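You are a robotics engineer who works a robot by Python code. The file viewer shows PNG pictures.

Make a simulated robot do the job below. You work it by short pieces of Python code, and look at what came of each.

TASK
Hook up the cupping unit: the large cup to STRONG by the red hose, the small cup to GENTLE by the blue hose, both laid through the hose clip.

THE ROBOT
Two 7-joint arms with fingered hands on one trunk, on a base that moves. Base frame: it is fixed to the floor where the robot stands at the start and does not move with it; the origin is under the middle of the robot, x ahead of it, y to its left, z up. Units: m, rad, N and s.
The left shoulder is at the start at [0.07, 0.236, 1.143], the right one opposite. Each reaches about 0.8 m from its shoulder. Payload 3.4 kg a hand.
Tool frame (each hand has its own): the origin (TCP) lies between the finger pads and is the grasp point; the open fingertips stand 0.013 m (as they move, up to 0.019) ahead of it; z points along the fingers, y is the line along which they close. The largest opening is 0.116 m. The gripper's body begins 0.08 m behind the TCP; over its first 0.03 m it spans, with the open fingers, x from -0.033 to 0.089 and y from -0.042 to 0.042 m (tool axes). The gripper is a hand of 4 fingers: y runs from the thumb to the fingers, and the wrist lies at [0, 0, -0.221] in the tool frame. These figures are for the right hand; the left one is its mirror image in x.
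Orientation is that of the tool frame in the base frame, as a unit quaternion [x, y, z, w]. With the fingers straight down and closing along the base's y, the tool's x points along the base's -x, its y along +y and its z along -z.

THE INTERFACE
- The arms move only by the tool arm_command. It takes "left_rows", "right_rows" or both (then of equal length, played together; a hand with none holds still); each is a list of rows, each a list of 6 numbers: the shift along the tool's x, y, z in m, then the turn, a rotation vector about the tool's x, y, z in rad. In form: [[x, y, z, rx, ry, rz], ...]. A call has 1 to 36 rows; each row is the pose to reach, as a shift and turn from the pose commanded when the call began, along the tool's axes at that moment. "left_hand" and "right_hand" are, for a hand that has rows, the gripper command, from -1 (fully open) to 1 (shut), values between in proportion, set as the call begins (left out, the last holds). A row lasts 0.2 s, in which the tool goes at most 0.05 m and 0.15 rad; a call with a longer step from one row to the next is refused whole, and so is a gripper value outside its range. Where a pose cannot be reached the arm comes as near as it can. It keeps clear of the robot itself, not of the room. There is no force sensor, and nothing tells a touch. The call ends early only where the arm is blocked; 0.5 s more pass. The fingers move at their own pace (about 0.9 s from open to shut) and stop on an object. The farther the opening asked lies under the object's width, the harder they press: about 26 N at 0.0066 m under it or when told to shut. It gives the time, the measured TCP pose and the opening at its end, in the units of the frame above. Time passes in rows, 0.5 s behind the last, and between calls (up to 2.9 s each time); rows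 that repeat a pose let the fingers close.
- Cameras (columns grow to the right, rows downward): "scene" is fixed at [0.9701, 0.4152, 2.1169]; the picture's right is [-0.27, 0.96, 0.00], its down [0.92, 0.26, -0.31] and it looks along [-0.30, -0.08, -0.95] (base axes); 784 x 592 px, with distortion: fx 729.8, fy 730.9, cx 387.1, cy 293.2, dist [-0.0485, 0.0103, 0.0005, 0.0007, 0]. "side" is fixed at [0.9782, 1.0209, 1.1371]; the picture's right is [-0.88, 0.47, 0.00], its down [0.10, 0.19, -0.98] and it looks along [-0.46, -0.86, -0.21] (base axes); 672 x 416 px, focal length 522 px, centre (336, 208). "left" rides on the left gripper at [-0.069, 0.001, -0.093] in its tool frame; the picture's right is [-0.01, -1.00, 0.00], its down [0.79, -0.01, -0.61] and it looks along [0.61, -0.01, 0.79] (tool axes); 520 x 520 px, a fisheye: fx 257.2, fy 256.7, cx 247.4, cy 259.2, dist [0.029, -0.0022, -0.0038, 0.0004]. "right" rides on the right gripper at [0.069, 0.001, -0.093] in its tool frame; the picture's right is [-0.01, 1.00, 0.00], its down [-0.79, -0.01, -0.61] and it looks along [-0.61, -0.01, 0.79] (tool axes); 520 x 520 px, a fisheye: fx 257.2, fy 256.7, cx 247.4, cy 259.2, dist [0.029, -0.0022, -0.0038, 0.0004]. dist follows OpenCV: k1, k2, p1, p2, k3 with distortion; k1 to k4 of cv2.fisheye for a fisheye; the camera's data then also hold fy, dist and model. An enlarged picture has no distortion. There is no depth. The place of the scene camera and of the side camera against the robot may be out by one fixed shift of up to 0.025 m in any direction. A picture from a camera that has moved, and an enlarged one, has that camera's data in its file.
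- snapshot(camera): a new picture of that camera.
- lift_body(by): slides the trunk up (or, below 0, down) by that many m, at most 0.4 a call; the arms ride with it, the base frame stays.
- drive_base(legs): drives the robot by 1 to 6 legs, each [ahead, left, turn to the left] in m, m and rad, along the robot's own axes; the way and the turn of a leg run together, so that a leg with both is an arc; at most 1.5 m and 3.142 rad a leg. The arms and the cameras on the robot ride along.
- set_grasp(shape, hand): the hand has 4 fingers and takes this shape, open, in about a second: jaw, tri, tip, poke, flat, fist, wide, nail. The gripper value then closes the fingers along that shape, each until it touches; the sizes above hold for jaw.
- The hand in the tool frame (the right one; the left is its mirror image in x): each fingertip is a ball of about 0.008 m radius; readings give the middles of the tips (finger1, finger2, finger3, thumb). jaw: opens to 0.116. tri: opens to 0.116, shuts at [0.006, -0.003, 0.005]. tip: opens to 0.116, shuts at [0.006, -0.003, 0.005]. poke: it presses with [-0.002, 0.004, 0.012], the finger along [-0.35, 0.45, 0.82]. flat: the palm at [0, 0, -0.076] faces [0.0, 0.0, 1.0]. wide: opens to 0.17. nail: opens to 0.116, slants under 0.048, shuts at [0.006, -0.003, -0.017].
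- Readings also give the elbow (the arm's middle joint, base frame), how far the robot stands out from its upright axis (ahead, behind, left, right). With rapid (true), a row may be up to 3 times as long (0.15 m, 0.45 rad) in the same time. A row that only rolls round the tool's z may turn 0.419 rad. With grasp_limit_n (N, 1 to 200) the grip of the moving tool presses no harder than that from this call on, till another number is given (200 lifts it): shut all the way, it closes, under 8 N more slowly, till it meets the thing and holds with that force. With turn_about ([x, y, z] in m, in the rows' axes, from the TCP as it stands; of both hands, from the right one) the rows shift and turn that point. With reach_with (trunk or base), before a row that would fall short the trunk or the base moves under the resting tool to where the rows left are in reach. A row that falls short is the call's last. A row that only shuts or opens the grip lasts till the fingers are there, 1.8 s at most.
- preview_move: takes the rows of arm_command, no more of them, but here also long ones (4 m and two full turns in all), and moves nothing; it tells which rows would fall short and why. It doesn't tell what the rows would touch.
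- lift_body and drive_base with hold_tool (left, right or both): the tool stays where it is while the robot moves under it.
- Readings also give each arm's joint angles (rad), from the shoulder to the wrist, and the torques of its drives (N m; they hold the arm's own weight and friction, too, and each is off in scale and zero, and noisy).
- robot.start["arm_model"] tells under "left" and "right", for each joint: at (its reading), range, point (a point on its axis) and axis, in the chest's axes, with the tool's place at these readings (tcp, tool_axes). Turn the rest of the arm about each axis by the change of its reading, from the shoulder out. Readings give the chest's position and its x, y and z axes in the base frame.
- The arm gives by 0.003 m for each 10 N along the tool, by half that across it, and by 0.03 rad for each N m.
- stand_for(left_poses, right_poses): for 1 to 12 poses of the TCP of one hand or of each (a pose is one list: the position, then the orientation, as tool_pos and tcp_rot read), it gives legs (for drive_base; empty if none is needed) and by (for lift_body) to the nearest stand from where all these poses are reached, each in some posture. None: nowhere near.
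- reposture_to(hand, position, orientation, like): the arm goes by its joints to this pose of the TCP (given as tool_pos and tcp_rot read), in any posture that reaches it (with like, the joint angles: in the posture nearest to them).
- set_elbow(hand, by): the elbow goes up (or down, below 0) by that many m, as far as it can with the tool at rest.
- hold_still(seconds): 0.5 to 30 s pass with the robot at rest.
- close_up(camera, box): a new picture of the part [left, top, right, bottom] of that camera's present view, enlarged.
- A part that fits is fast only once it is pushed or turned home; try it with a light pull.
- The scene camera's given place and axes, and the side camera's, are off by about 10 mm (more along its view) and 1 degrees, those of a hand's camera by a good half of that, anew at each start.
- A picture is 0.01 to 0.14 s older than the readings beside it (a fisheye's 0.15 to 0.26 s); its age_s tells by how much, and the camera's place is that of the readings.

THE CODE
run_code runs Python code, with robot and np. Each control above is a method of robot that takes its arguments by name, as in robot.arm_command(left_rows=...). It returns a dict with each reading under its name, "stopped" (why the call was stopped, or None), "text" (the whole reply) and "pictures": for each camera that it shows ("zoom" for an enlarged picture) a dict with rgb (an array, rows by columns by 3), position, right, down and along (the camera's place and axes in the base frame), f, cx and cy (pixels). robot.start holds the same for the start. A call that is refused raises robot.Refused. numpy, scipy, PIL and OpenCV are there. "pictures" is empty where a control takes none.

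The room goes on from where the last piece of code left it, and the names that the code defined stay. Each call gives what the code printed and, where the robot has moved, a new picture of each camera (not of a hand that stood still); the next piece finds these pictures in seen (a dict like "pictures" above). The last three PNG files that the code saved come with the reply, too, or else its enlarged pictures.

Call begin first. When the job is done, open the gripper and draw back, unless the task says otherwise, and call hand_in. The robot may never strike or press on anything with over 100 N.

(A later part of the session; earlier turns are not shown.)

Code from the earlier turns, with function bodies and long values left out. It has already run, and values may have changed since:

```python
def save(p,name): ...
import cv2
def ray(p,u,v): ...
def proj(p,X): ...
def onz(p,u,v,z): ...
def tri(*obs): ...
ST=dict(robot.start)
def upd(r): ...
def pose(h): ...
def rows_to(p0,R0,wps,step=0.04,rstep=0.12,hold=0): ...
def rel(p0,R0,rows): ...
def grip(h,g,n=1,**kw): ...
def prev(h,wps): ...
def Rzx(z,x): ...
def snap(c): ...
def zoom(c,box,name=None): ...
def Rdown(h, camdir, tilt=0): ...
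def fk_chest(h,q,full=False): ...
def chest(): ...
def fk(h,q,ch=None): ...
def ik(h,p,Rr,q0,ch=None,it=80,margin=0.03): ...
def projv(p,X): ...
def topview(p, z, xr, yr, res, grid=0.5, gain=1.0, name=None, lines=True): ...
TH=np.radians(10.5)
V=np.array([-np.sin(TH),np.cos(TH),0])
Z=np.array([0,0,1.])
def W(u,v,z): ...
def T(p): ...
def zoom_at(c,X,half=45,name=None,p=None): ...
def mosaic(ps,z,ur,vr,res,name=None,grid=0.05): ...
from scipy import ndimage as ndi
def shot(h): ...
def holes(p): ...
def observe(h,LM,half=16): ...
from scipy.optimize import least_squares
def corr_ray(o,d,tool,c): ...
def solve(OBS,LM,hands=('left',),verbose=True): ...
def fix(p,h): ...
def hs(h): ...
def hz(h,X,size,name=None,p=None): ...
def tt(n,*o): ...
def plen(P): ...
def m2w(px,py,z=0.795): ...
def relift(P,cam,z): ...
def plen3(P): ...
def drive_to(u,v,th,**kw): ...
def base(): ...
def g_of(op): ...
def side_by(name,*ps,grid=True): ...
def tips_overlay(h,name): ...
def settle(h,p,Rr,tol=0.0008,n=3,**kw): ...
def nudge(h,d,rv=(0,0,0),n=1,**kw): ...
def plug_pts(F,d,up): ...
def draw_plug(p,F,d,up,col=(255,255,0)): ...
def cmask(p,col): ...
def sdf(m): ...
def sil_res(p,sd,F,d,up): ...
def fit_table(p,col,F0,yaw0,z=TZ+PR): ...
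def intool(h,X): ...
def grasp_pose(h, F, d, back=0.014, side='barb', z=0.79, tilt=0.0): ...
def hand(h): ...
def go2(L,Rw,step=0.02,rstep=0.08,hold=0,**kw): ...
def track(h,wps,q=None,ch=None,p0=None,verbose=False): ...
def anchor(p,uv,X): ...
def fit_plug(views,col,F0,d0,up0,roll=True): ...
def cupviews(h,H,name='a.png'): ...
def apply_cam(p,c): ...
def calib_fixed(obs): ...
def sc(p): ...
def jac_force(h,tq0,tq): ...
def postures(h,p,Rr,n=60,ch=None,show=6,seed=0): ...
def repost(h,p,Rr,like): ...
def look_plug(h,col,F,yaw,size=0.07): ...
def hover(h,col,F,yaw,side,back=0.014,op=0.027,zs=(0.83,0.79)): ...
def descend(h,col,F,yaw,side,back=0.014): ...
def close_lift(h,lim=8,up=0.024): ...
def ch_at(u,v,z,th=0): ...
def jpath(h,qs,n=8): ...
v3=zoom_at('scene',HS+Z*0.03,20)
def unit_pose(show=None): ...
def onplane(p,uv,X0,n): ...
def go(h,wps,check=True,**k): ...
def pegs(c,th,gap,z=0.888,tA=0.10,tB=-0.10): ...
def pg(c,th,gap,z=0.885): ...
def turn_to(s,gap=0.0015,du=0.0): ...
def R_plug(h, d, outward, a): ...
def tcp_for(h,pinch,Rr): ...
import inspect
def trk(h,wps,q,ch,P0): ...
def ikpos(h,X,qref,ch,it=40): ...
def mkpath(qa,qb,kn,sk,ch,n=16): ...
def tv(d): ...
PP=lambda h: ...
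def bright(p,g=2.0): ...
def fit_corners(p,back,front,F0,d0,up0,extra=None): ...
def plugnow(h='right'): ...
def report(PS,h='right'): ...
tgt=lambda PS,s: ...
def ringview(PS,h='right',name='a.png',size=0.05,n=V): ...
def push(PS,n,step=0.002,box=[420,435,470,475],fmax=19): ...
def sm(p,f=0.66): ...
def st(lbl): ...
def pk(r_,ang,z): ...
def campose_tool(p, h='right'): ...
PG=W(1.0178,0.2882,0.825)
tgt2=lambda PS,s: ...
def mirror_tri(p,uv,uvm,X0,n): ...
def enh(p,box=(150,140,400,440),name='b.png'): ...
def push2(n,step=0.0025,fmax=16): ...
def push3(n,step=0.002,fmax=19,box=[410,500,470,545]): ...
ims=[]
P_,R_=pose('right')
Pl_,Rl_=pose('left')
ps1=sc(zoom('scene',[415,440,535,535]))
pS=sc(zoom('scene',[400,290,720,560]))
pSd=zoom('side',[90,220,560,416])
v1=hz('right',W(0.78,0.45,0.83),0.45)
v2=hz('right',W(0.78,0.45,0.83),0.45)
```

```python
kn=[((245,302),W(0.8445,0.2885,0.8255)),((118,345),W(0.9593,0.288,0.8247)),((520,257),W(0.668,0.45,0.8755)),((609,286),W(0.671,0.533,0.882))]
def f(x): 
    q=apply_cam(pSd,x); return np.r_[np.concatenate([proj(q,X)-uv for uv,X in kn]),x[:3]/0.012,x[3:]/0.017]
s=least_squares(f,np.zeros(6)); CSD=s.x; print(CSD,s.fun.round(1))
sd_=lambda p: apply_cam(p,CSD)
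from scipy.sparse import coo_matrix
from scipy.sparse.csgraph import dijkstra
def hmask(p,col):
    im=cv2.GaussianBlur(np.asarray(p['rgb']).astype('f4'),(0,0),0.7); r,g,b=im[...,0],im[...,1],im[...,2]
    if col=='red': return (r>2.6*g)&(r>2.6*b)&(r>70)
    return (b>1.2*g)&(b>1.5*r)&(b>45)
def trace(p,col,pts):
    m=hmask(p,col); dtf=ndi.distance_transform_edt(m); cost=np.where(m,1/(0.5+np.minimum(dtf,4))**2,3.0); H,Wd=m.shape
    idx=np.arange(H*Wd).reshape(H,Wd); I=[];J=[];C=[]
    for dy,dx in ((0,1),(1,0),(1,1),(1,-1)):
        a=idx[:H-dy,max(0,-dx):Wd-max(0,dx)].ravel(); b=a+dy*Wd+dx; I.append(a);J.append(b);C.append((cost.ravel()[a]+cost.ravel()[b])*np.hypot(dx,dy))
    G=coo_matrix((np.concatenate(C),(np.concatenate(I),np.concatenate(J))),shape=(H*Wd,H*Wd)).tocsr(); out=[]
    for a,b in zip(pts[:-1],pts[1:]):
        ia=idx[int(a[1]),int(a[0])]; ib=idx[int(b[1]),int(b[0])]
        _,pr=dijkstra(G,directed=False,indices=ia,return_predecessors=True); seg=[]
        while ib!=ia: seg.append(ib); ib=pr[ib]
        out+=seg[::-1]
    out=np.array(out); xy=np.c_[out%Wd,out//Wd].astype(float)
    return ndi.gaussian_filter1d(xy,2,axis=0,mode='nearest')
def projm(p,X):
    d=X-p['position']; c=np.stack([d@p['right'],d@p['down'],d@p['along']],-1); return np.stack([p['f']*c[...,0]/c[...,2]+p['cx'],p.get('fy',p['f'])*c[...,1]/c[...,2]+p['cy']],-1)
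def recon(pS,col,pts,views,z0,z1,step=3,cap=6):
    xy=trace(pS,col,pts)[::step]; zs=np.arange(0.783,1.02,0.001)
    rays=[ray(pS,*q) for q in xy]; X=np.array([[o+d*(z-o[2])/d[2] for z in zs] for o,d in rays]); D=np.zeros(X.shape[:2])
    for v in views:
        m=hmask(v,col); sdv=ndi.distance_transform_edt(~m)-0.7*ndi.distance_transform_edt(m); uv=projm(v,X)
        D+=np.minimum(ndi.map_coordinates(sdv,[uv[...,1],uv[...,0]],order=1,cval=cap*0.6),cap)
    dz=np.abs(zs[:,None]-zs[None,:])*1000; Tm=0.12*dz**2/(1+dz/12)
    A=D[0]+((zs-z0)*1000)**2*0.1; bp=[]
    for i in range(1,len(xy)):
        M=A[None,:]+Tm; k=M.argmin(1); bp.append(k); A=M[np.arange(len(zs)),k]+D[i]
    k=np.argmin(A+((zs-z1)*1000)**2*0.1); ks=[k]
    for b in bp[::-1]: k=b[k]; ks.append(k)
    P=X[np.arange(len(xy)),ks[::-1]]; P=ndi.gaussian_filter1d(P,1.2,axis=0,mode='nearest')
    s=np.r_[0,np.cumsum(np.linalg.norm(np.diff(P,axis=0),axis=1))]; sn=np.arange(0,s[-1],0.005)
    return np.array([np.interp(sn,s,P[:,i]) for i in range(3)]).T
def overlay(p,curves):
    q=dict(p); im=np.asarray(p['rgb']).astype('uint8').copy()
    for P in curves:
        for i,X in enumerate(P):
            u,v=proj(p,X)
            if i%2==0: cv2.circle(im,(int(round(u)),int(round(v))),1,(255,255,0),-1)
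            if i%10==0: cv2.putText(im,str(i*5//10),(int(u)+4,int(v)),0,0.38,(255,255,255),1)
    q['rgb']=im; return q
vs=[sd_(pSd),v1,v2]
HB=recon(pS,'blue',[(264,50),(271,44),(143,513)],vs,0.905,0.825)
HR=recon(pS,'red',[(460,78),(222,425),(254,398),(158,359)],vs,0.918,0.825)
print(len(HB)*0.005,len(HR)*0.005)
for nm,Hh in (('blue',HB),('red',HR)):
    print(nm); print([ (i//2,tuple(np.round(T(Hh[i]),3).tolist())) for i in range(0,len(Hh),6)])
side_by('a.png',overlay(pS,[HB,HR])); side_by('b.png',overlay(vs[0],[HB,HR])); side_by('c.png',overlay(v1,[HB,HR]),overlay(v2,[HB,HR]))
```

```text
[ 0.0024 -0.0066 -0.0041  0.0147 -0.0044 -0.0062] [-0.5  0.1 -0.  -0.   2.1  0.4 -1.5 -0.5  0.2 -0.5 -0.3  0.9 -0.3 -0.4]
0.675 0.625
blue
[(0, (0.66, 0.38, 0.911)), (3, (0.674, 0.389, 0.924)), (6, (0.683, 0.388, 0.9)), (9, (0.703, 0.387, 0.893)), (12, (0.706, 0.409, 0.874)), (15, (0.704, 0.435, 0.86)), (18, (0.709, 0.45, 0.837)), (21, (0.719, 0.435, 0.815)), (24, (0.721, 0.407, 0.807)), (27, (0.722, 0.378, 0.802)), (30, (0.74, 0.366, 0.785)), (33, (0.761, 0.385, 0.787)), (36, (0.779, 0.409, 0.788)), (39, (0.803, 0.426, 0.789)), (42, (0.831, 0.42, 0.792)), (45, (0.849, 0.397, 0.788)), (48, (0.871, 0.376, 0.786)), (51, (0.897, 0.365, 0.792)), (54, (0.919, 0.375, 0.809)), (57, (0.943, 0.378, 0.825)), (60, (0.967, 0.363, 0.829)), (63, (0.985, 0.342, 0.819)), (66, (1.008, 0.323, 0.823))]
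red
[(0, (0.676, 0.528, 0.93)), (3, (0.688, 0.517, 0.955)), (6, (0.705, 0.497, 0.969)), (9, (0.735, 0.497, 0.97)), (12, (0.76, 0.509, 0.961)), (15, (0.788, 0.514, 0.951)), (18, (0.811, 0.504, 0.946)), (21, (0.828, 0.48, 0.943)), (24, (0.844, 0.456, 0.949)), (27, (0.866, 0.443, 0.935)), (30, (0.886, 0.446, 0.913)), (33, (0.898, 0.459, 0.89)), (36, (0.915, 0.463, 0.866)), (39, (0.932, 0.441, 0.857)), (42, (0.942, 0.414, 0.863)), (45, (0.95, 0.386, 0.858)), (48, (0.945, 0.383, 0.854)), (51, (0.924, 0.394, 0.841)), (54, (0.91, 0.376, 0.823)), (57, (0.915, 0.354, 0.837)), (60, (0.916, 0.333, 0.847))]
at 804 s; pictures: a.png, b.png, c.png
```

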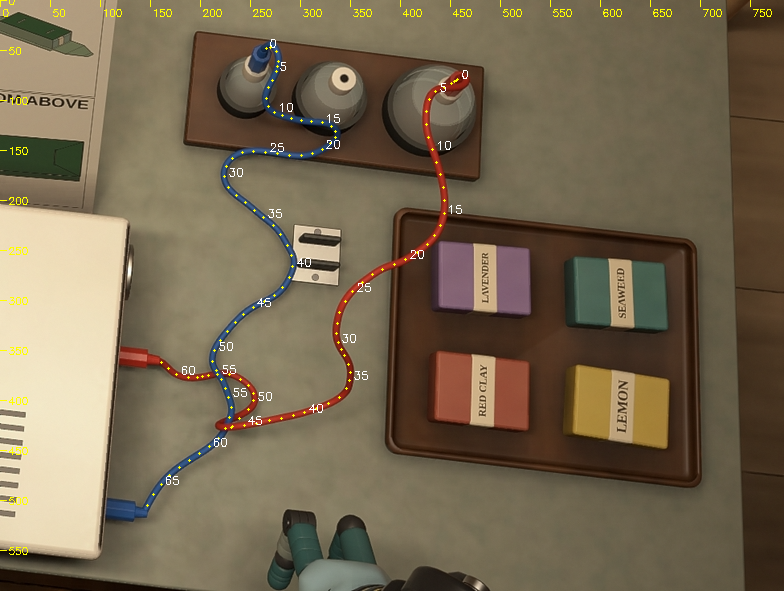

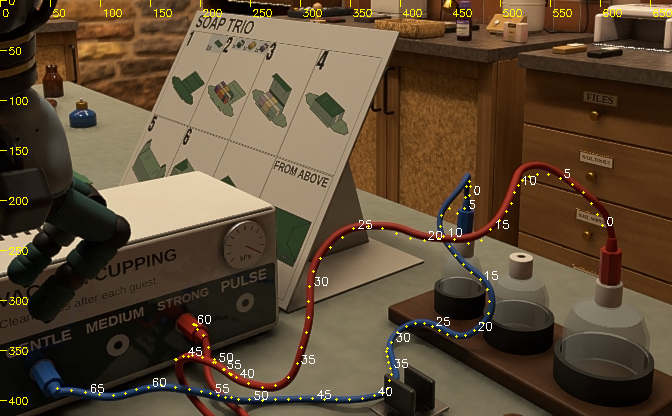

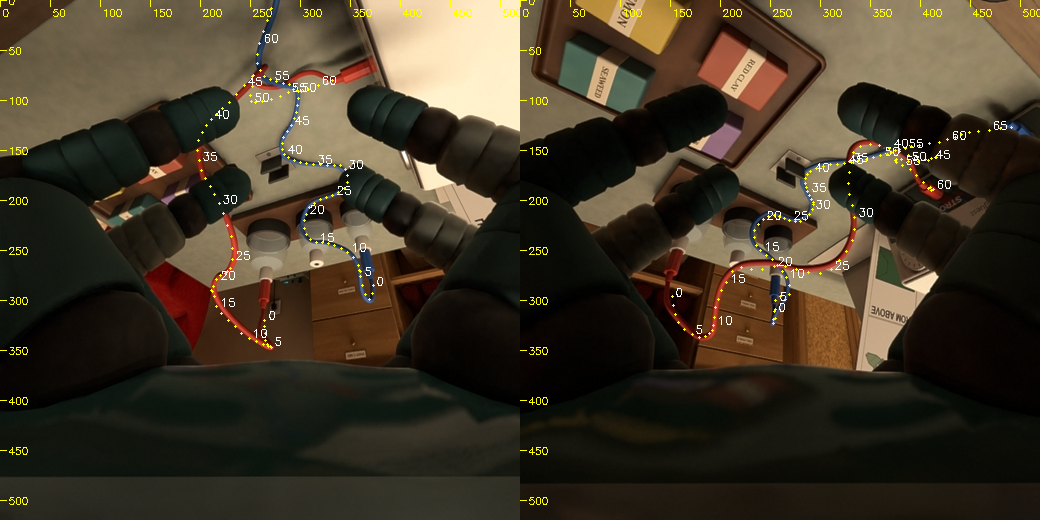

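```python
def unit_pose_from(p,seed):
    im=np.asarray(p['rgb']).astype(float); g=im.mean(2); m=g>185; m=ndi.binary_fill_holes(ndi.binary_opening(m,iterations=1)); lab,n=ndi.label(m)
    m=lab==lab[seed[1],seed[0]]
    cs=max(cv2.findContours(m.astype('uint8'),cv2.RETR_EXTERNAL,cv2.CHAIN_APPROX_NONE)[0],key=len)[::2,0]
    P=np.array([T(onz(p,a,b,0.907))[:2] for a,b in cs]); return cv2.minAreaRect((P*1000).astype('f4'))
p0s=sc(robot.start['pictures']['scene']); print('start',unit_pose_from(p0s,(440,480)))
print('now',unit_pose_from(sc(seen['scene']),(400,430)))
print('board foot',T(onz(p0s,424,388,0.781)),T(onz(p0s,198,369,0.781)))
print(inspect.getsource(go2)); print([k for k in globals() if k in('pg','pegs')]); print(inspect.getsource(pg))
```

```text
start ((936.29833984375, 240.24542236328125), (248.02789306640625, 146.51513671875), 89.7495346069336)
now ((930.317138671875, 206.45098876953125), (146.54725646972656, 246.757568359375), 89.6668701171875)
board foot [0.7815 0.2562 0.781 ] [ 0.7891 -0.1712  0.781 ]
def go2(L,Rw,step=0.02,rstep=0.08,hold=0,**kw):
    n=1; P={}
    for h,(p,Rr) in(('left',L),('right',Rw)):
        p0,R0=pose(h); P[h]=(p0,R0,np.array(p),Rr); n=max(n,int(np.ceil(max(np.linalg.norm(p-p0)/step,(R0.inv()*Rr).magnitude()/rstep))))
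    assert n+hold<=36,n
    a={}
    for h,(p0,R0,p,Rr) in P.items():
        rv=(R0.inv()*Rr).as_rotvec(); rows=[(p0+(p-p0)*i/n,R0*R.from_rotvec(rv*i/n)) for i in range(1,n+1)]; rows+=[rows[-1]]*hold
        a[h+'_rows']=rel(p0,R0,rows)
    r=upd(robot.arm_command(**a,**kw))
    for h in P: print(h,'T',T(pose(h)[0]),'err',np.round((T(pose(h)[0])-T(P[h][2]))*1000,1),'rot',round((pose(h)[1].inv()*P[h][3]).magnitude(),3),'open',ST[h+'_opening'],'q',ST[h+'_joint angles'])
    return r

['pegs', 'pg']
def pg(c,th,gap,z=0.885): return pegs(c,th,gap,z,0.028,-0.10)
at 804 s; pictures: none, as the robot has not moved
```

```python
TH_K=[89.6,75,60,45,35,26]; CU=[0.9307,0.935,0.937,0.935,0.930,0.924]; CV=[0.210,0.219,0.232,0.246,0.256,0.263]
def cpath(thd): return np.array([np.interp(-thd,-np.array(TH_K),CU),np.interp(-thd,-np.array(TH_K),CV)])
pg2_=lambda thd,gap,z=0.885,c=None: pegs(cpath(thd) if c is None else c,np.radians(thd),gap,z,-0.10,0.08)
for thd in (89.6,75,60,52,45,35,26):
    c=cpath(thd); th=np.radians(thd); n=np.array([np.cos(th),np.sin(th)]); t=np.array([-n[1],n[0]])
    cs=[c+a*0.0745*n+b*0.125*t for a in(1,-1) for b in(1,-1)]
    bc=np.array([0.7815,0.256]); dd=np.hypot(max(abs((bc-c)@n)-0.0745,0),max(abs((bc-c)@t)-0.125,0))
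    print(thd,c.round(3),'min u',np.round(min(cs,key=lambda x:x[0]),3),'max u',round(max(x[0] for x in cs),3),'board corner',round(dd,3),'shift',round(np.linalg.norm(c-[0.9363,0.2402]),3))
for bu,bv,cz in ((1.34,0.30,1.22),(1.36,0.28,1.2),(1.33,0.33,1.25)):
    ch=ch_at(bu,bv,cz,np.pi); print(bu,bv,cz)
    for h,i,q0 in (('left',0,[1.6,0.5,-2.1,1.7,-1.6,1.0,1.3]),('right',1,[1.2,0.9,-1.6,1.9,1.3,-1.2,-2.0])):
        P0=pg2_(89.6,0)[i]; q,e=ik(h,*P0,q0,ch); print(h,q.round(2),round(e,4))
        track(h,[pg2_(a,0)[i] for a in (75,60,45,35,26)],q=q,ch=ch,p0=P0)
```

```text
89.6 [0.931 0.21 ] min u [0.805 0.136] max u 1.056 board corner 0.025 shift 0.031
75 [0.935 0.219] min u [0.795 0.179] max u 1.075 board corner 0.033 shift 0.021
60 [0.937 0.232] min u [0.791 0.23 ] max u 1.083 board corner 0.022 shift 0.008
52 [0.936 0.239] min u [0.792 0.258] max u 1.08 board corner 0.01 shift 0.001
45 [0.935 0.246] min u [0.794 0.282] max u 1.076 board corner 0.027 shift 0.006
35 [0.93  0.256] min u [0.797 0.316] max u 1.063 board corner 0.047 shift 0.017
26 [0.924 0.263] min u [0.802 0.343] max u 1.046 board corner 0.057 shift 0.026
1.34 0.3 1.22
left [ 1.7   0.68 -2.1   1.62 -1.48  1.12  0.89] 0.0001
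[ 1.53  0.04 -1.94  0.98 -1.39  1.24 -0.21] worst 0.0001 maxstep 0.09 min|q6| 1.12 elbow [1.   0.08 1.2 ] wrist [0.8  0.29 1.11]
right [ 1.23  0.38 -1.66  2.04  1.19 -1.53 -1.45] 0.0
[ 1.06  0.04 -1.55  1.81  1.07 -1.68 -0.29] worst 0.0 maxstep 0.09 min|q6| 1.54 elbow [1.03 0.52 1.09] wrist [1.06 0.22 1.11]
1.36 0.28 1.2
left [ 1.71  0.6  -2.06  1.53 -1.42  1.17  0.87] 0.0001
[ 1.52 -0.09 -1.9   0.74 -1.36  1.31 -0.31] worst 0.0002 maxstep 0.1 min|q6| 1.17 elbow [1.02 0.1  1.18] wrist [0.8  0.29 1.11]
right [ 1.28  0.46 -1.62  2.06  1.26 -1.54 -1.52] 0.0
[ 1.14  0.12 -1.53  1.85  1.16 -1.68 -0.31] worst 0.0 maxstep 0.09 min|q6| 1.55 elbow [1.04 0.52 1.09] wrist [1.06 0.22 1.11]
1.33 0.33 1.25
left [ 1.66  0.74 -2.15  1.63 -1.53  1.05  0.85] 0.0001
[ 1.51  0.14 -1.98  1.09 -1.42  1.17 -0.19] worst 0.0002 maxstep 0.08 min|q6| 1.06 elbow [0.99 0.08 1.22] wrist [0.8  0.29 1.11]
right [ 1.17  0.27 -1.7   1.94  1.12 -1.5  -1.42] 0.0001
[ 0.97 -0.07 -1.58  1.67  0.97 -1.66 -0.31] worst 0.0 maxstep 0.08 min|q6| 1.51 elbow [1.04 0.52 1.1 ] wrist [1.06 0.22 1.11]
at 804 s; pictures: none, as the robot has not moved
```

```python
go('right',[(W(1.05,0.45,0.98),Rdown('right',TH+1.5*np.pi,0))])
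upd(robot.set_grasp(shape='jaw',hand='right'))
grip('right',g_of(0.004),4,grasp_limit_n=200)
drive_to(1.355,0.29,np.pi,hold_tool='both'); upd(robot.lift_body(by=-0.08,hold_tool='both')); base()
L,Rw=pg2_(89.6,0.012,0.95,c=np.array([0.9307,0.2115]))
go('left',[L]); go('right',[Rw]); hand('right')
L,Rw=pg2_(89.6,0.008,0.885,c=np.array([0.9307,0.2125]))
go2(L,Rw,step=0.015)
side_by('a.png',hz('left',L[0]+0.03*V,0.14),hz('right',Rw[0]-0.03*V,0.14))
```

```text
right at T [1.0511 0.4497 0.9819] err [ 1.1 -0.3  1.9] rot err 0.007 open 0.0347 q [0.96, 1.232, -1.382, 2.241, 1.166, -1.389, -2.124]
base T [1.3555 0.295 ] heading -3.1423 chest z 1.3349 out [0.394, 0.263, 0.52, 0.51]
base T [1.3555 0.2949] heading -3.1423 chest z 1.2562 out [0.395, 0.263, 0.533, 0.516]
left at T [0.8511 0.1008 0.9489] err [ 1.2  1.2 -1.1] rot err 0.003 open 0.0044 q [1.716, 0.689, -2.023, 1.6, -1.468, 1.21, 0.862]
right at T [1.0329 0.3218 0.9511] err [ 1.4 -1.5  1.1] rot err 0.005 open 0.0047 q [1.058, 0.463, -1.407, 2.119, 1.136, -1.737, -1.559]
right T [1.0329 0.3218 0.9511] open 0.0047 tips [[19.9, 9.7, 3.9], [-19.0, 9.4, 5.7], [-19.1, -10.7, 5.0], [18.8, -9.9, 5.5]] tq [10.06, -0.3, 5.44, 2.27, 0.04, -0.01, -0.13]
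left T [0.8481 0.1053 0.8826] err [-1.9  0.7 -2.4] rot 0.005 open 0.0044 q [1.587, 0.613, -2.072, 1.496, -1.517, 1.082, 0.86]
right T [1.0307 0.3203 0.8826] err [-0.7  0.  -2.4] rot 0.007 open 0.0047 q [0.97, 0.457, -1.515, 2.002, 0.993, -1.599, -1.611]
at 822 s; pictures: scene, right, left, side, a.png
```

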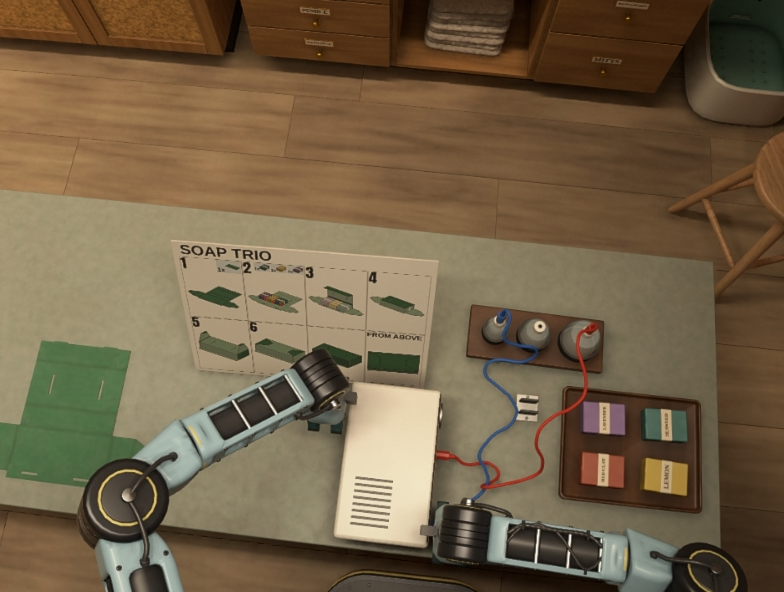

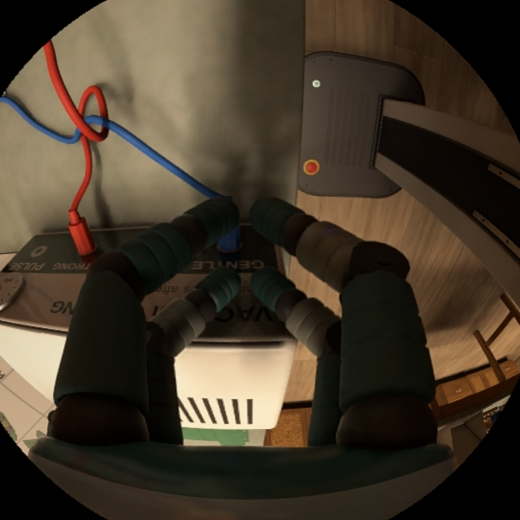

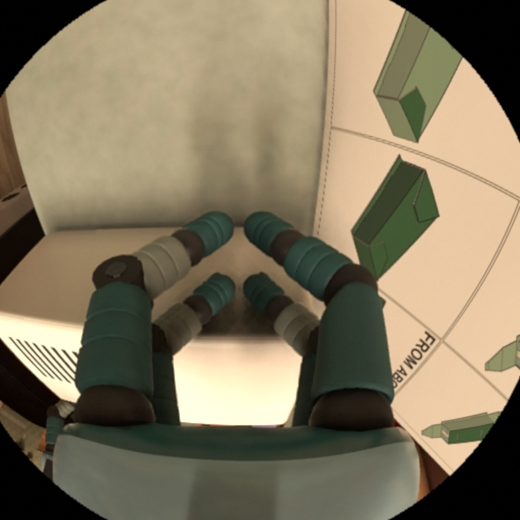

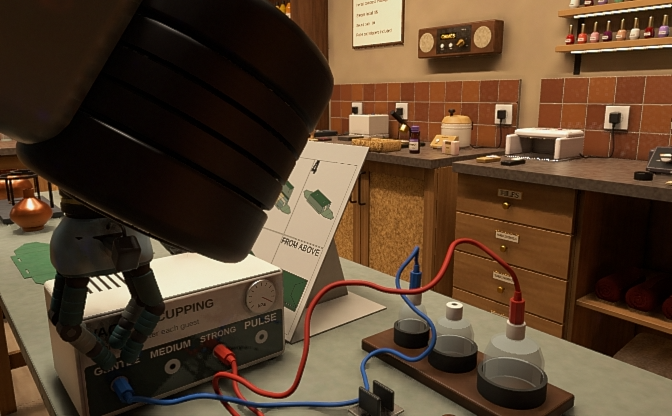

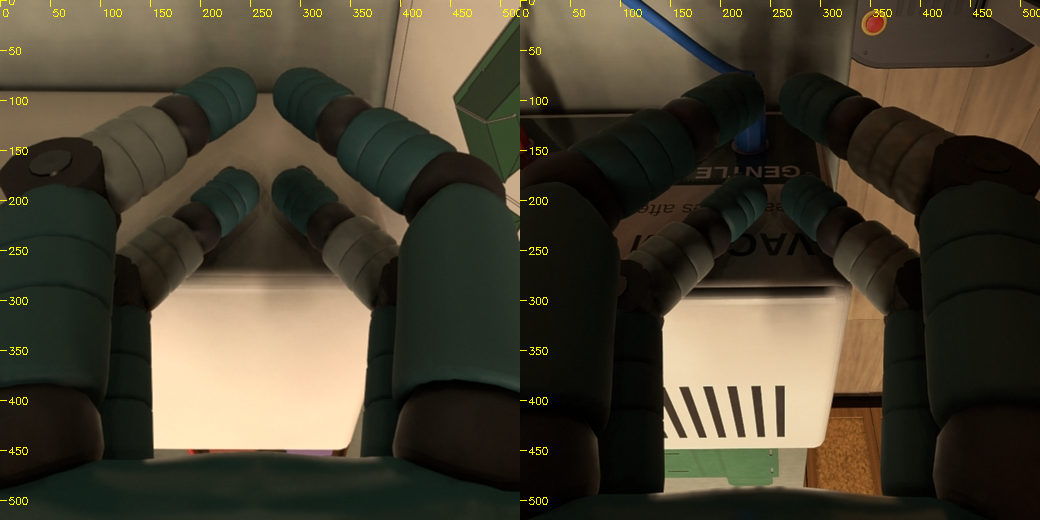

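```python
CV=[0.2125,0.222,0.235,0.250,0.261,0.268]
tqL=np.array(ST['left_joint torques']); tq0=np.array(ST['right_joint torques'])
def turn(seq,gap=0.0):
    for a in seq:
        go2(*pg2_(a,gap),step=0.006,rstep=0.04)
        print('   FL',np.round(jac_force('left',tqL,ST['left_joint torques']),1),'FR',np.round(jac_force('right',tq0,ST['right_joint torques']),1))
turn([87,81,75,68,60],gap=0.001)
side_by('a.png',sc(zoom('scene',[300,300,660,580])))
```

```text
left T [0.8473 0.1123 0.8843] err [ 1.1 -4.8 -0.7] rot 0.008 open 0.0042 q [1.585, 0.599, -2.063, 1.492, -1.518, 1.082, 0.831]
right T [1.0367 0.3102 0.8847] err [ 0.  -0.1 -0.3] rot 0.008 open 0.004 q [0.962, 0.428, -1.517, 2.0, 0.979, -1.616, -1.55]
   FL [0.9 9.4 3.9] FR [ 1.6 -7.5  0.9]
left T [0.8364 0.1308 0.8858] err [-1.9  0.4  0.8] rot 0.001 open 0.0049 q [1.569, 0.525, -2.042, 1.422, -1.503, 1.103, 0.726]
right T [1.0471 0.305  0.8851] err [-0.8  2.3  0.1] rot 0.009 open 0.0044 q [0.937, 0.407, -1.51, 2.018, 0.96, -1.644, -1.41]
   FL [3.4 9.2 6.9] FR [ 0.4 -4.1  1.8]
left T [0.8307 0.1453 0.886 ] err [-0.8  0.6  1. ] rot 0.002 open 0.0042 q [1.557, 0.478, -2.026, 1.377, -1.496, 1.114, 0.627]
right T [1.0584 0.2955 0.8838] err [ 0.5  1.3 -1.2] rot 0.012 open 0.0041 q [0.906, 0.382, -1.508, 2.033, 0.927, -1.655, -1.281]
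   FL [ 6.9 10.1  0.4] FR [-0.4 -9.8 -0.8]
left T [0.8237 0.1632 0.8862] err [ 0.  -0.7  1.2] rot 0.002 open 0.0041 q [1.536, 0.412, -2.005, 1.306, -1.482, 1.127, 0.497]
right T [1.0677 0.2848 0.8867] err [1.  0.1 1.7] rot 0.01 open 0.0041 q [0.883, 0.328, -1.499, 2.014, 0.913, -1.7, -1.141]
   FL [ 6.7 11.9 -1. ] FR [ -2.7 -10.5   3. ]
left T [0.8169 0.1852 0.8854] err [-0.  -1.9  0.4] rot 0.005 open 0.0046 q [1.511, 0.333, -1.983, 1.218, -1.471, 1.143, 0.353]
right T [1.0734 0.2709 0.8864] err [-0.9 -2.   1.4] rot 0.006 open 0.0042 q [0.848, 0.29, -1.491, 2.004, 0.874, -1.714, -0.988]
   FL [ 7.3 12.8  0.4] FR [-4.9 -7.5  0.2]
at 830 s; pictures: scene, right, left, side, a.png
```

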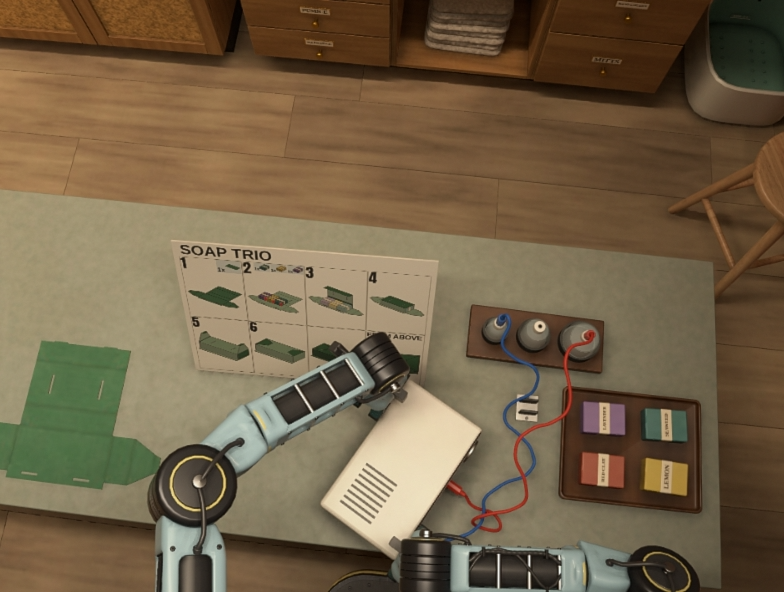

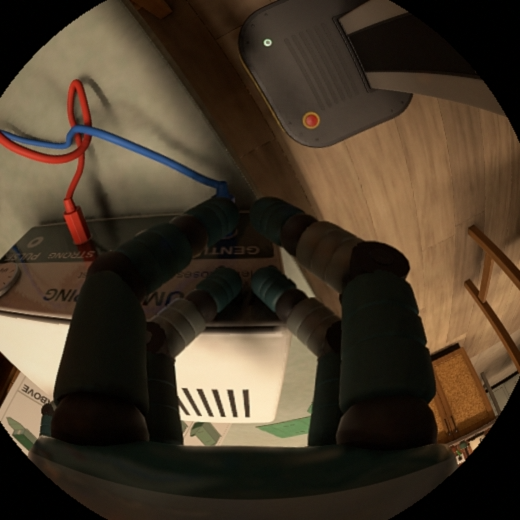

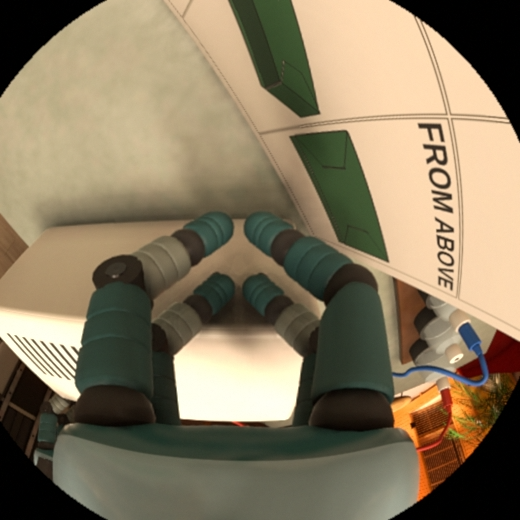

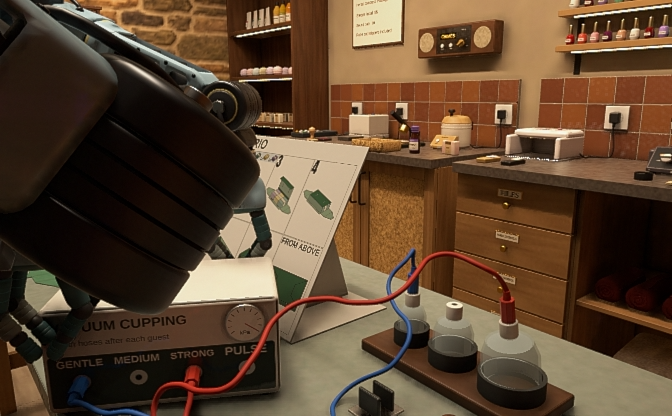

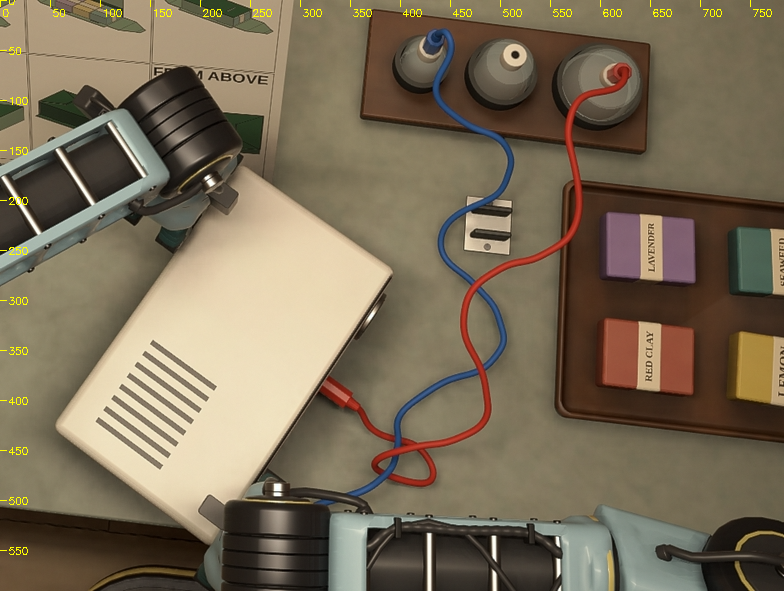

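```python
p1=hz('right',W(1.0,0.38,0.81),0.16); p2=zoom('scene',[440,475,540,550])
side_by('a.png',bright(p1,1.3),p2); side_by('b.png',zoom('side',[360,230,560,416]))
```

```text
at 830 s; pictures: a.png, b.png
```

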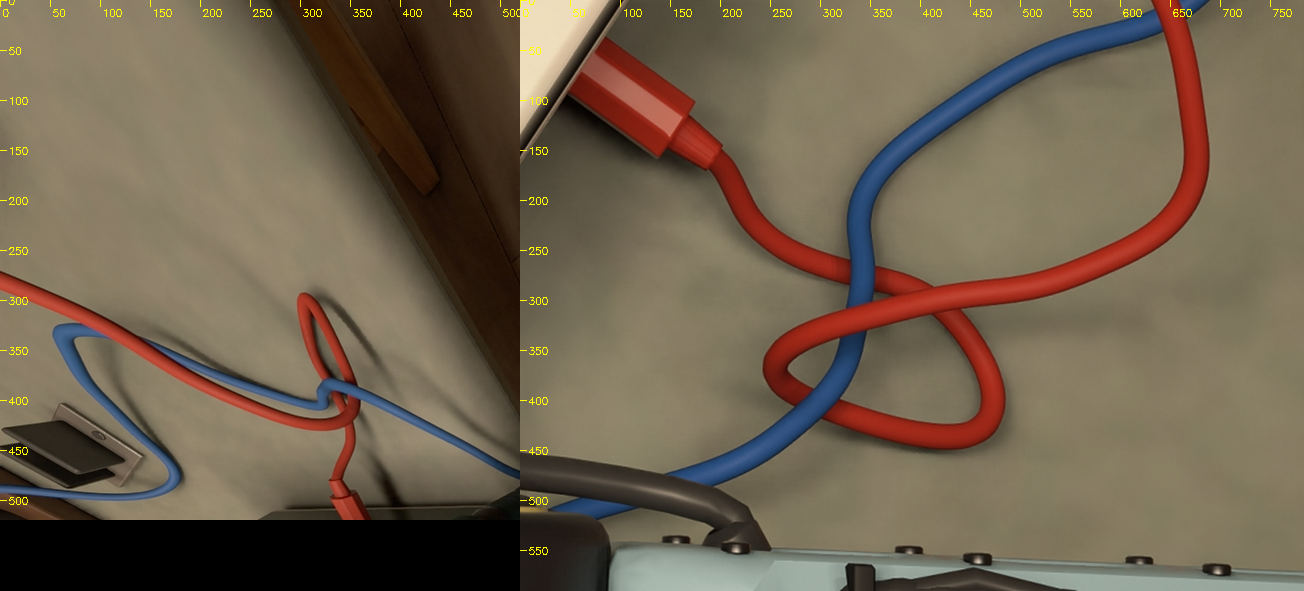

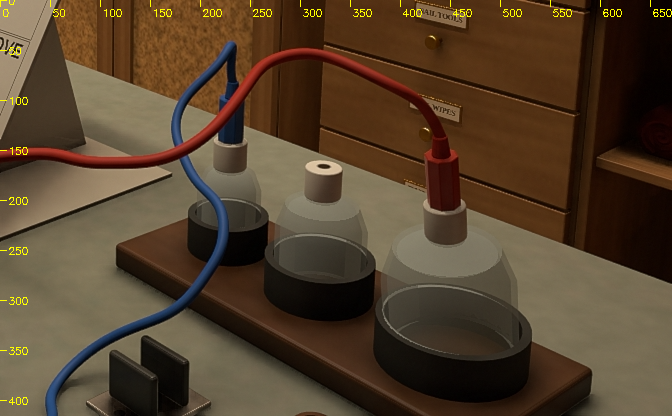

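```python
go2(*pg2_(62,0.010),step=0.006,rstep=0.04)
P_,R_=pose('right'); n60=W(np.cos(np.radians(62)),np.sin(np.radians(62)),0)
go('right',[(P_+0.01*n60+0.07*Z,R_)])
upd(robot.set_grasp(shape='nail',hand='right'))
Cc=W(1.0,0.38,0.82)
go('right',[(W(1.09,0.33,0.93),Rdown('right',TH+np.radians(200),0.3))],grip=-1); v1=hz('right',Cc,0.2)
go('right',[(W(1.08,0.42,0.93),Rdown('right',TH+np.radians(240),0.2)),(W(1.05,0.47,0.90),Rdown('right',TH+np.radians(255),0.35))]); v2=hz('right',Cc,0.2)
go('right',[(W(1.12,0.50,0.93),Rdown('right',TH+np.radians(230),0.35))]); v3=hz('right',Cc,0.2)
pS=sc(zoom('scene',[400,290,720,560])); pSd=sd_(zoom('side',[40,220,560,416])); pS2=sc(zoom('scene',[430,460,560,560]))
side_by('a.png',v1,v2,v3); side_by('b.png',pS2)
```

```text
left T [0.8175 0.1793 0.885 ] err [3.2 6.1 0. ] rot 0.009 open 0.004 q [1.517, 0.349, -1.99, 1.23, -1.478, 1.141, 0.377]
right T [1.0758 0.2852 0.8845] err [-1.1  1.3 -0.5] rot 0.007 open 0.0049 q [0.85, 0.333, -1.496, 2.04, 0.878, -1.705, -1.021]
right at T [1.0835 0.2928 0.955 ] err [ 3.  -1.2  0.5] rot err 0.004 open 0.0049 q [1.016, 0.337, -1.442, 2.189, 1.087, -1.808, -0.892]
right at T [1.0855 0.3302 0.9295] err [-4.5  0.2 -0.5] rot err 0.005 open 0.1154 q [0.895, 0.564, -1.583, 2.463, 0.604, -1.731, -0.14]
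Traceback (most recent call last):
  File "code172", line 7, in <module>
    go('right',[(W(1.08,0.42,0.93),Rdown('right',TH+np.radians(240),0.2)),(W(1.05,0.47,0.90),Rdown('right',TH+np.radians(255),0.35))]); v2=hz('right',Cc,0.2)
    ~~^^^^^^^^^^^^^^^^^^^^^^^^^^^^^^^^^^^^^^^^^^^^^^^^^^^^^^^^^^^^^^^^^^^^^^^^^^^^^^^^^^^^^^^^^^^^^^^^^^^^^^^^^^^^^^^^^^^^^^^^^^^^^^^^
  File "code89", line 7, in go
    if 'every row is in reach' not in t: raise RuntimeError(t.split('\n')[0])
                                         ^^^^^^^^^^^^^^^^^^^^^^^^^^^^^^^^^^^^
RuntimeError: right hand would fall short: row 1, 2, 3 (row 1: joint 4 at its end (1 is at the shoulder); short by 0.02 m and 0.157 rad; another posture of the arm reaches the last pose; with reach_with the robot looks for a place from which the rows are in reach)
at 835 s; pictures: scene, right, left, side, 1215_zoom.png
```

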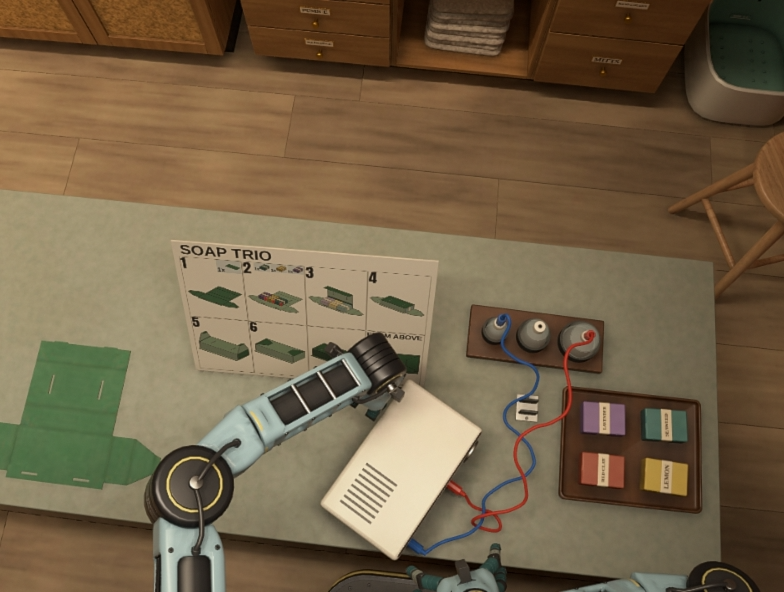

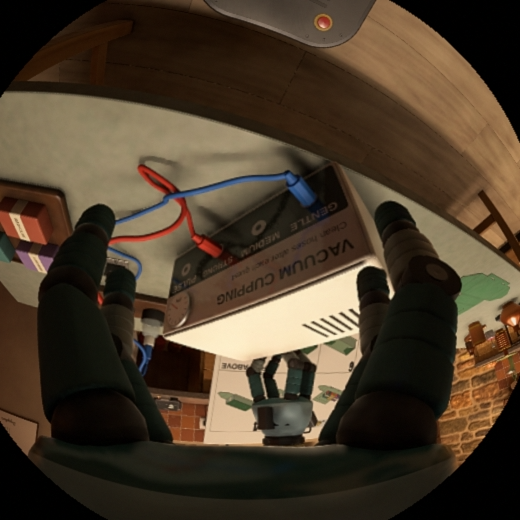

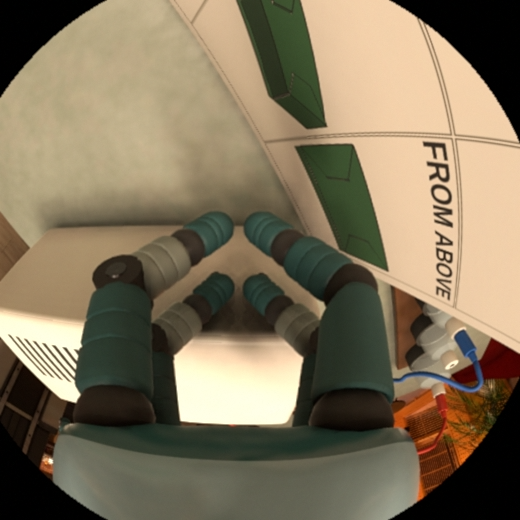

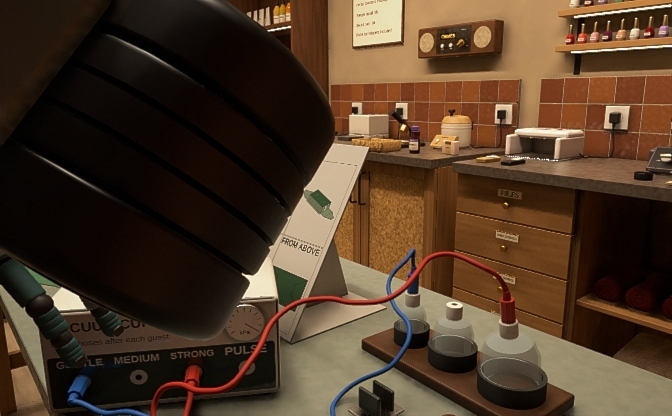

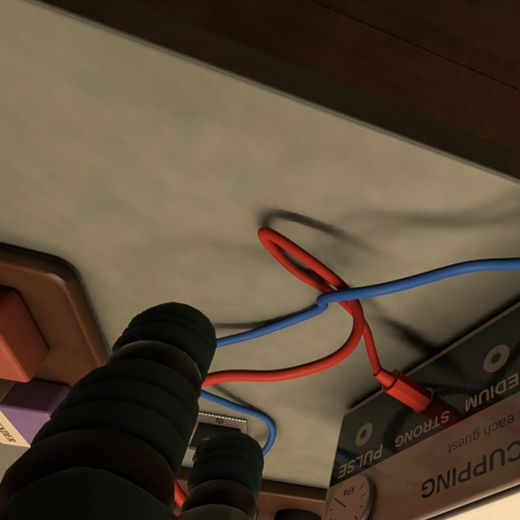

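```python
upd(robot.lift_body(by=0.09,hold_tool='both')); base()
go('right',[(W(1.07,0.42,0.93),Rdown('right',TH+np.radians(240),0.1)),(W(1.02,0.47,0.92),Rdown('right',TH+np.radians(270),0.35))]); v2=hz('right',Cc,0.2)
go('right',[(W(1.11,0.48,0.92),Rdown('right',TH+np.radians(230),0.25))]); v3=hz('right',Cc,0.2)
pS=sc(zoom('scene',[400,290,720,560])); pSd=sd_(zoom('side',[40,220,560,416])); pS2=sc(zoom('scene',[430,460,560,560]))
side_by('a.png',v1,v2,v3); side_by('b.png',pS2)
```

```text
base T [1.3555 0.2949] heading -3.1423 chest z 1.3434 out [0.597, 0.263, 0.349, 0.426]
right at T [1.0203 0.4695 0.9203] err [ 0.3 -0.5  0.3] rot err 0.002 open 0.1154 q [1.148, 1.157, -1.864, 2.091, 1.257, -0.794, -2.183]
right at T [1.108  0.4781 0.9215] err [-2.  -1.9  1.5] rot err 0.005 open 0.1154 q [0.874, 1.295, -1.861, 2.454, 0.494, -0.969, -0.979]
at 843 s; pictures: scene, right, side, a.png, b.png
```

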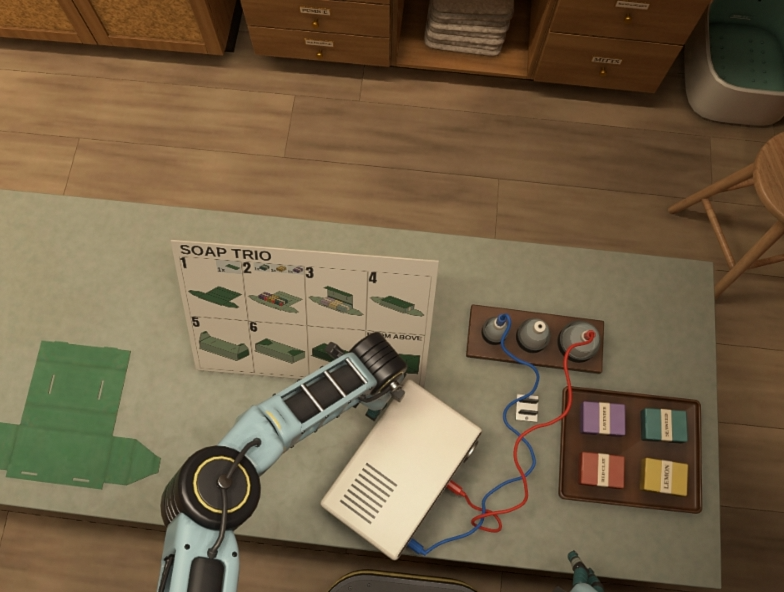

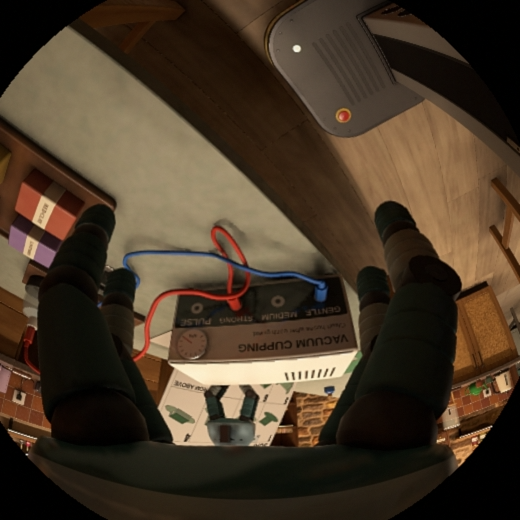

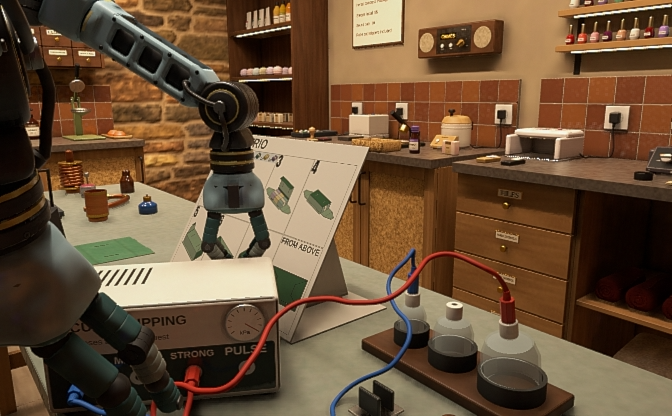

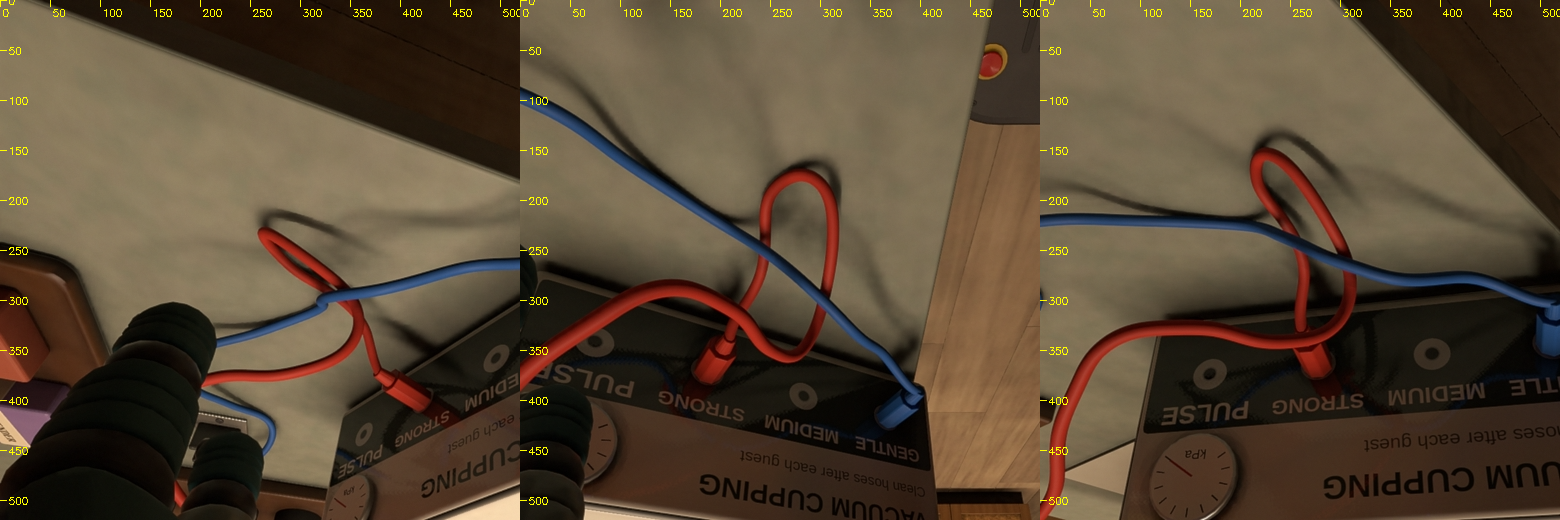

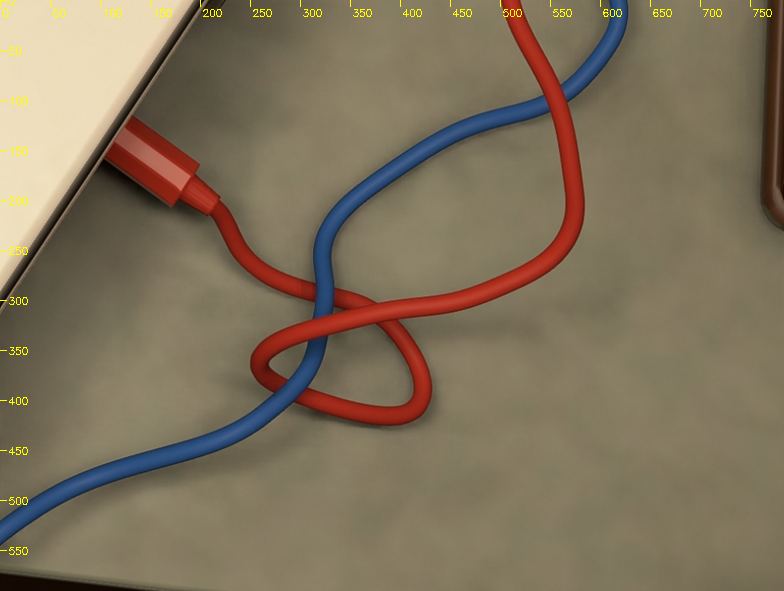

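```python
H1=recon(pS2,'red',[(512,5),(560,130),(450,302),(300,330),(262,368),(380,417),(420,380),(330,297),(218,207)],[v1,v2,v3],0.90,0.825,step=5)
for i in range(0,len(H1),2): print(i//2,np.round(T(H1[i]),3),end=' | ')
H2=recon(pS2,'blue',[(618,5),(323,260),(5,530)],[v1,v2,v3],0.785,0.825,step=5)
print(); 
for i in range(0,len(H2),4): print(i//2,np.round(T(H2[i]),3),end=' | ')
side_by('a.png',*[overlay(v,[H1,H2]) for v in (v1,v2,v3)]); side_by('b.png',overlay(pS2,[H1,H2]))
```

```text
0 [0.909 0.417 0.889] | 1 [0.909 0.419 0.879] | 2 [0.91  0.421 0.87 ] | 3 [0.917 0.424 0.873] | 4 [0.92  0.424 0.882] | 5 [0.923 0.424 0.891] | 6 [0.931 0.428 0.893] | 7 [0.939 0.432 0.889] | 8 [0.947 0.435 0.884] | 9 [0.955 0.437 0.88 ] | 10 [0.964 0.438 0.875] | 11 [0.972 0.434 0.871] | 12 [0.978 0.427 0.869] | 13 [0.983 0.419 0.866] | 14 [0.987 0.41  0.865] | 15 [0.99  0.4   0.864] | 16 [0.994 0.391 0.864] | 17 [0.997 0.382 0.861] | 18 [0.998 0.374 0.857] | 19 [1.001 0.366 0.851] | 20 [1.005 0.362 0.843] | 21 [1.008 0.36  0.834] | 22 [1.009 0.36  0.833] | 23 [1.006 0.362 0.842] | 24 [1.003 0.367 0.85 ] | 25 [0.999 0.373 0.857] | 26 [0.998 0.382 0.861] | 27 [0.998 0.39  0.866] | 28 [1.002 0.394 0.861] | 29 [1.002 0.396 0.851] | 30 [1.002 0.398 0.841] | 31 [1.003 0.399 0.831] | 32 [1.003 0.401 0.821] | 33 [1.003 0.403 0.811] | 34 [1.004 0.404 0.801] | 35 [1.004 0.406 0.792] | 36 [1.009 0.409 0.79 ] | 37 [1.014 0.408 0.798] | 38 [1.019 0.403 0.805] | 39 [1.022 0.399 0.81 ] | 40 [1.018 0.405 0.803] | 41 [1.013 0.409 0.796] | 42 [1.007 0.41  0.788] | 43 [1.003 0.407 0.793] | 44 [1.003 0.405 0.803] | 45 [1.002 0.403 0.813] | 46 [1.002 0.401 0.823] | 47 [1.002 0.399 0.833] | 48 [1.002 0.398 0.843] | 49 [1.001 0.396 0.852] | 50 [1.001 0.394 0.862] | 51 [0.997 0.388 0.864] | 52 [0.994 0.38  0.859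] | 53 [0.991 0.373 0.854] | 54 [0.99  0.364 0.849] | 55 [0.986 0.357 0.843] | 56 [0.982 0.353 0.835] | 57 [0.978 0.351 0.826] | 58 [0.972 0.347 0.828] | 
0 [0.895 0.464 0.787] | 2 [0.91  0.457 0.798] | 4 [0.923 0.444 0.798] | 6 [0.931 0.427 0.792] | 8 [0.94  0.41  0.787] | 10 [0.953 0.395 0.786] | 12 [0.968 0.382 0.789] | 14 [0.984 0.378 0.801] | 16 [0.998 0.377 0.814] | 18 [1.013 0.37  0.825] | 20 [1.026 0.357 0.83 ] | 22 [1.035 0.34  0.827] | 24 [1.042 0.322 0.82 ] | 26 [1.051 0.304 0.82 ] | 28 [1.062 0.29  0.827] |
at 843 s; pictures: a.png, b.png
```

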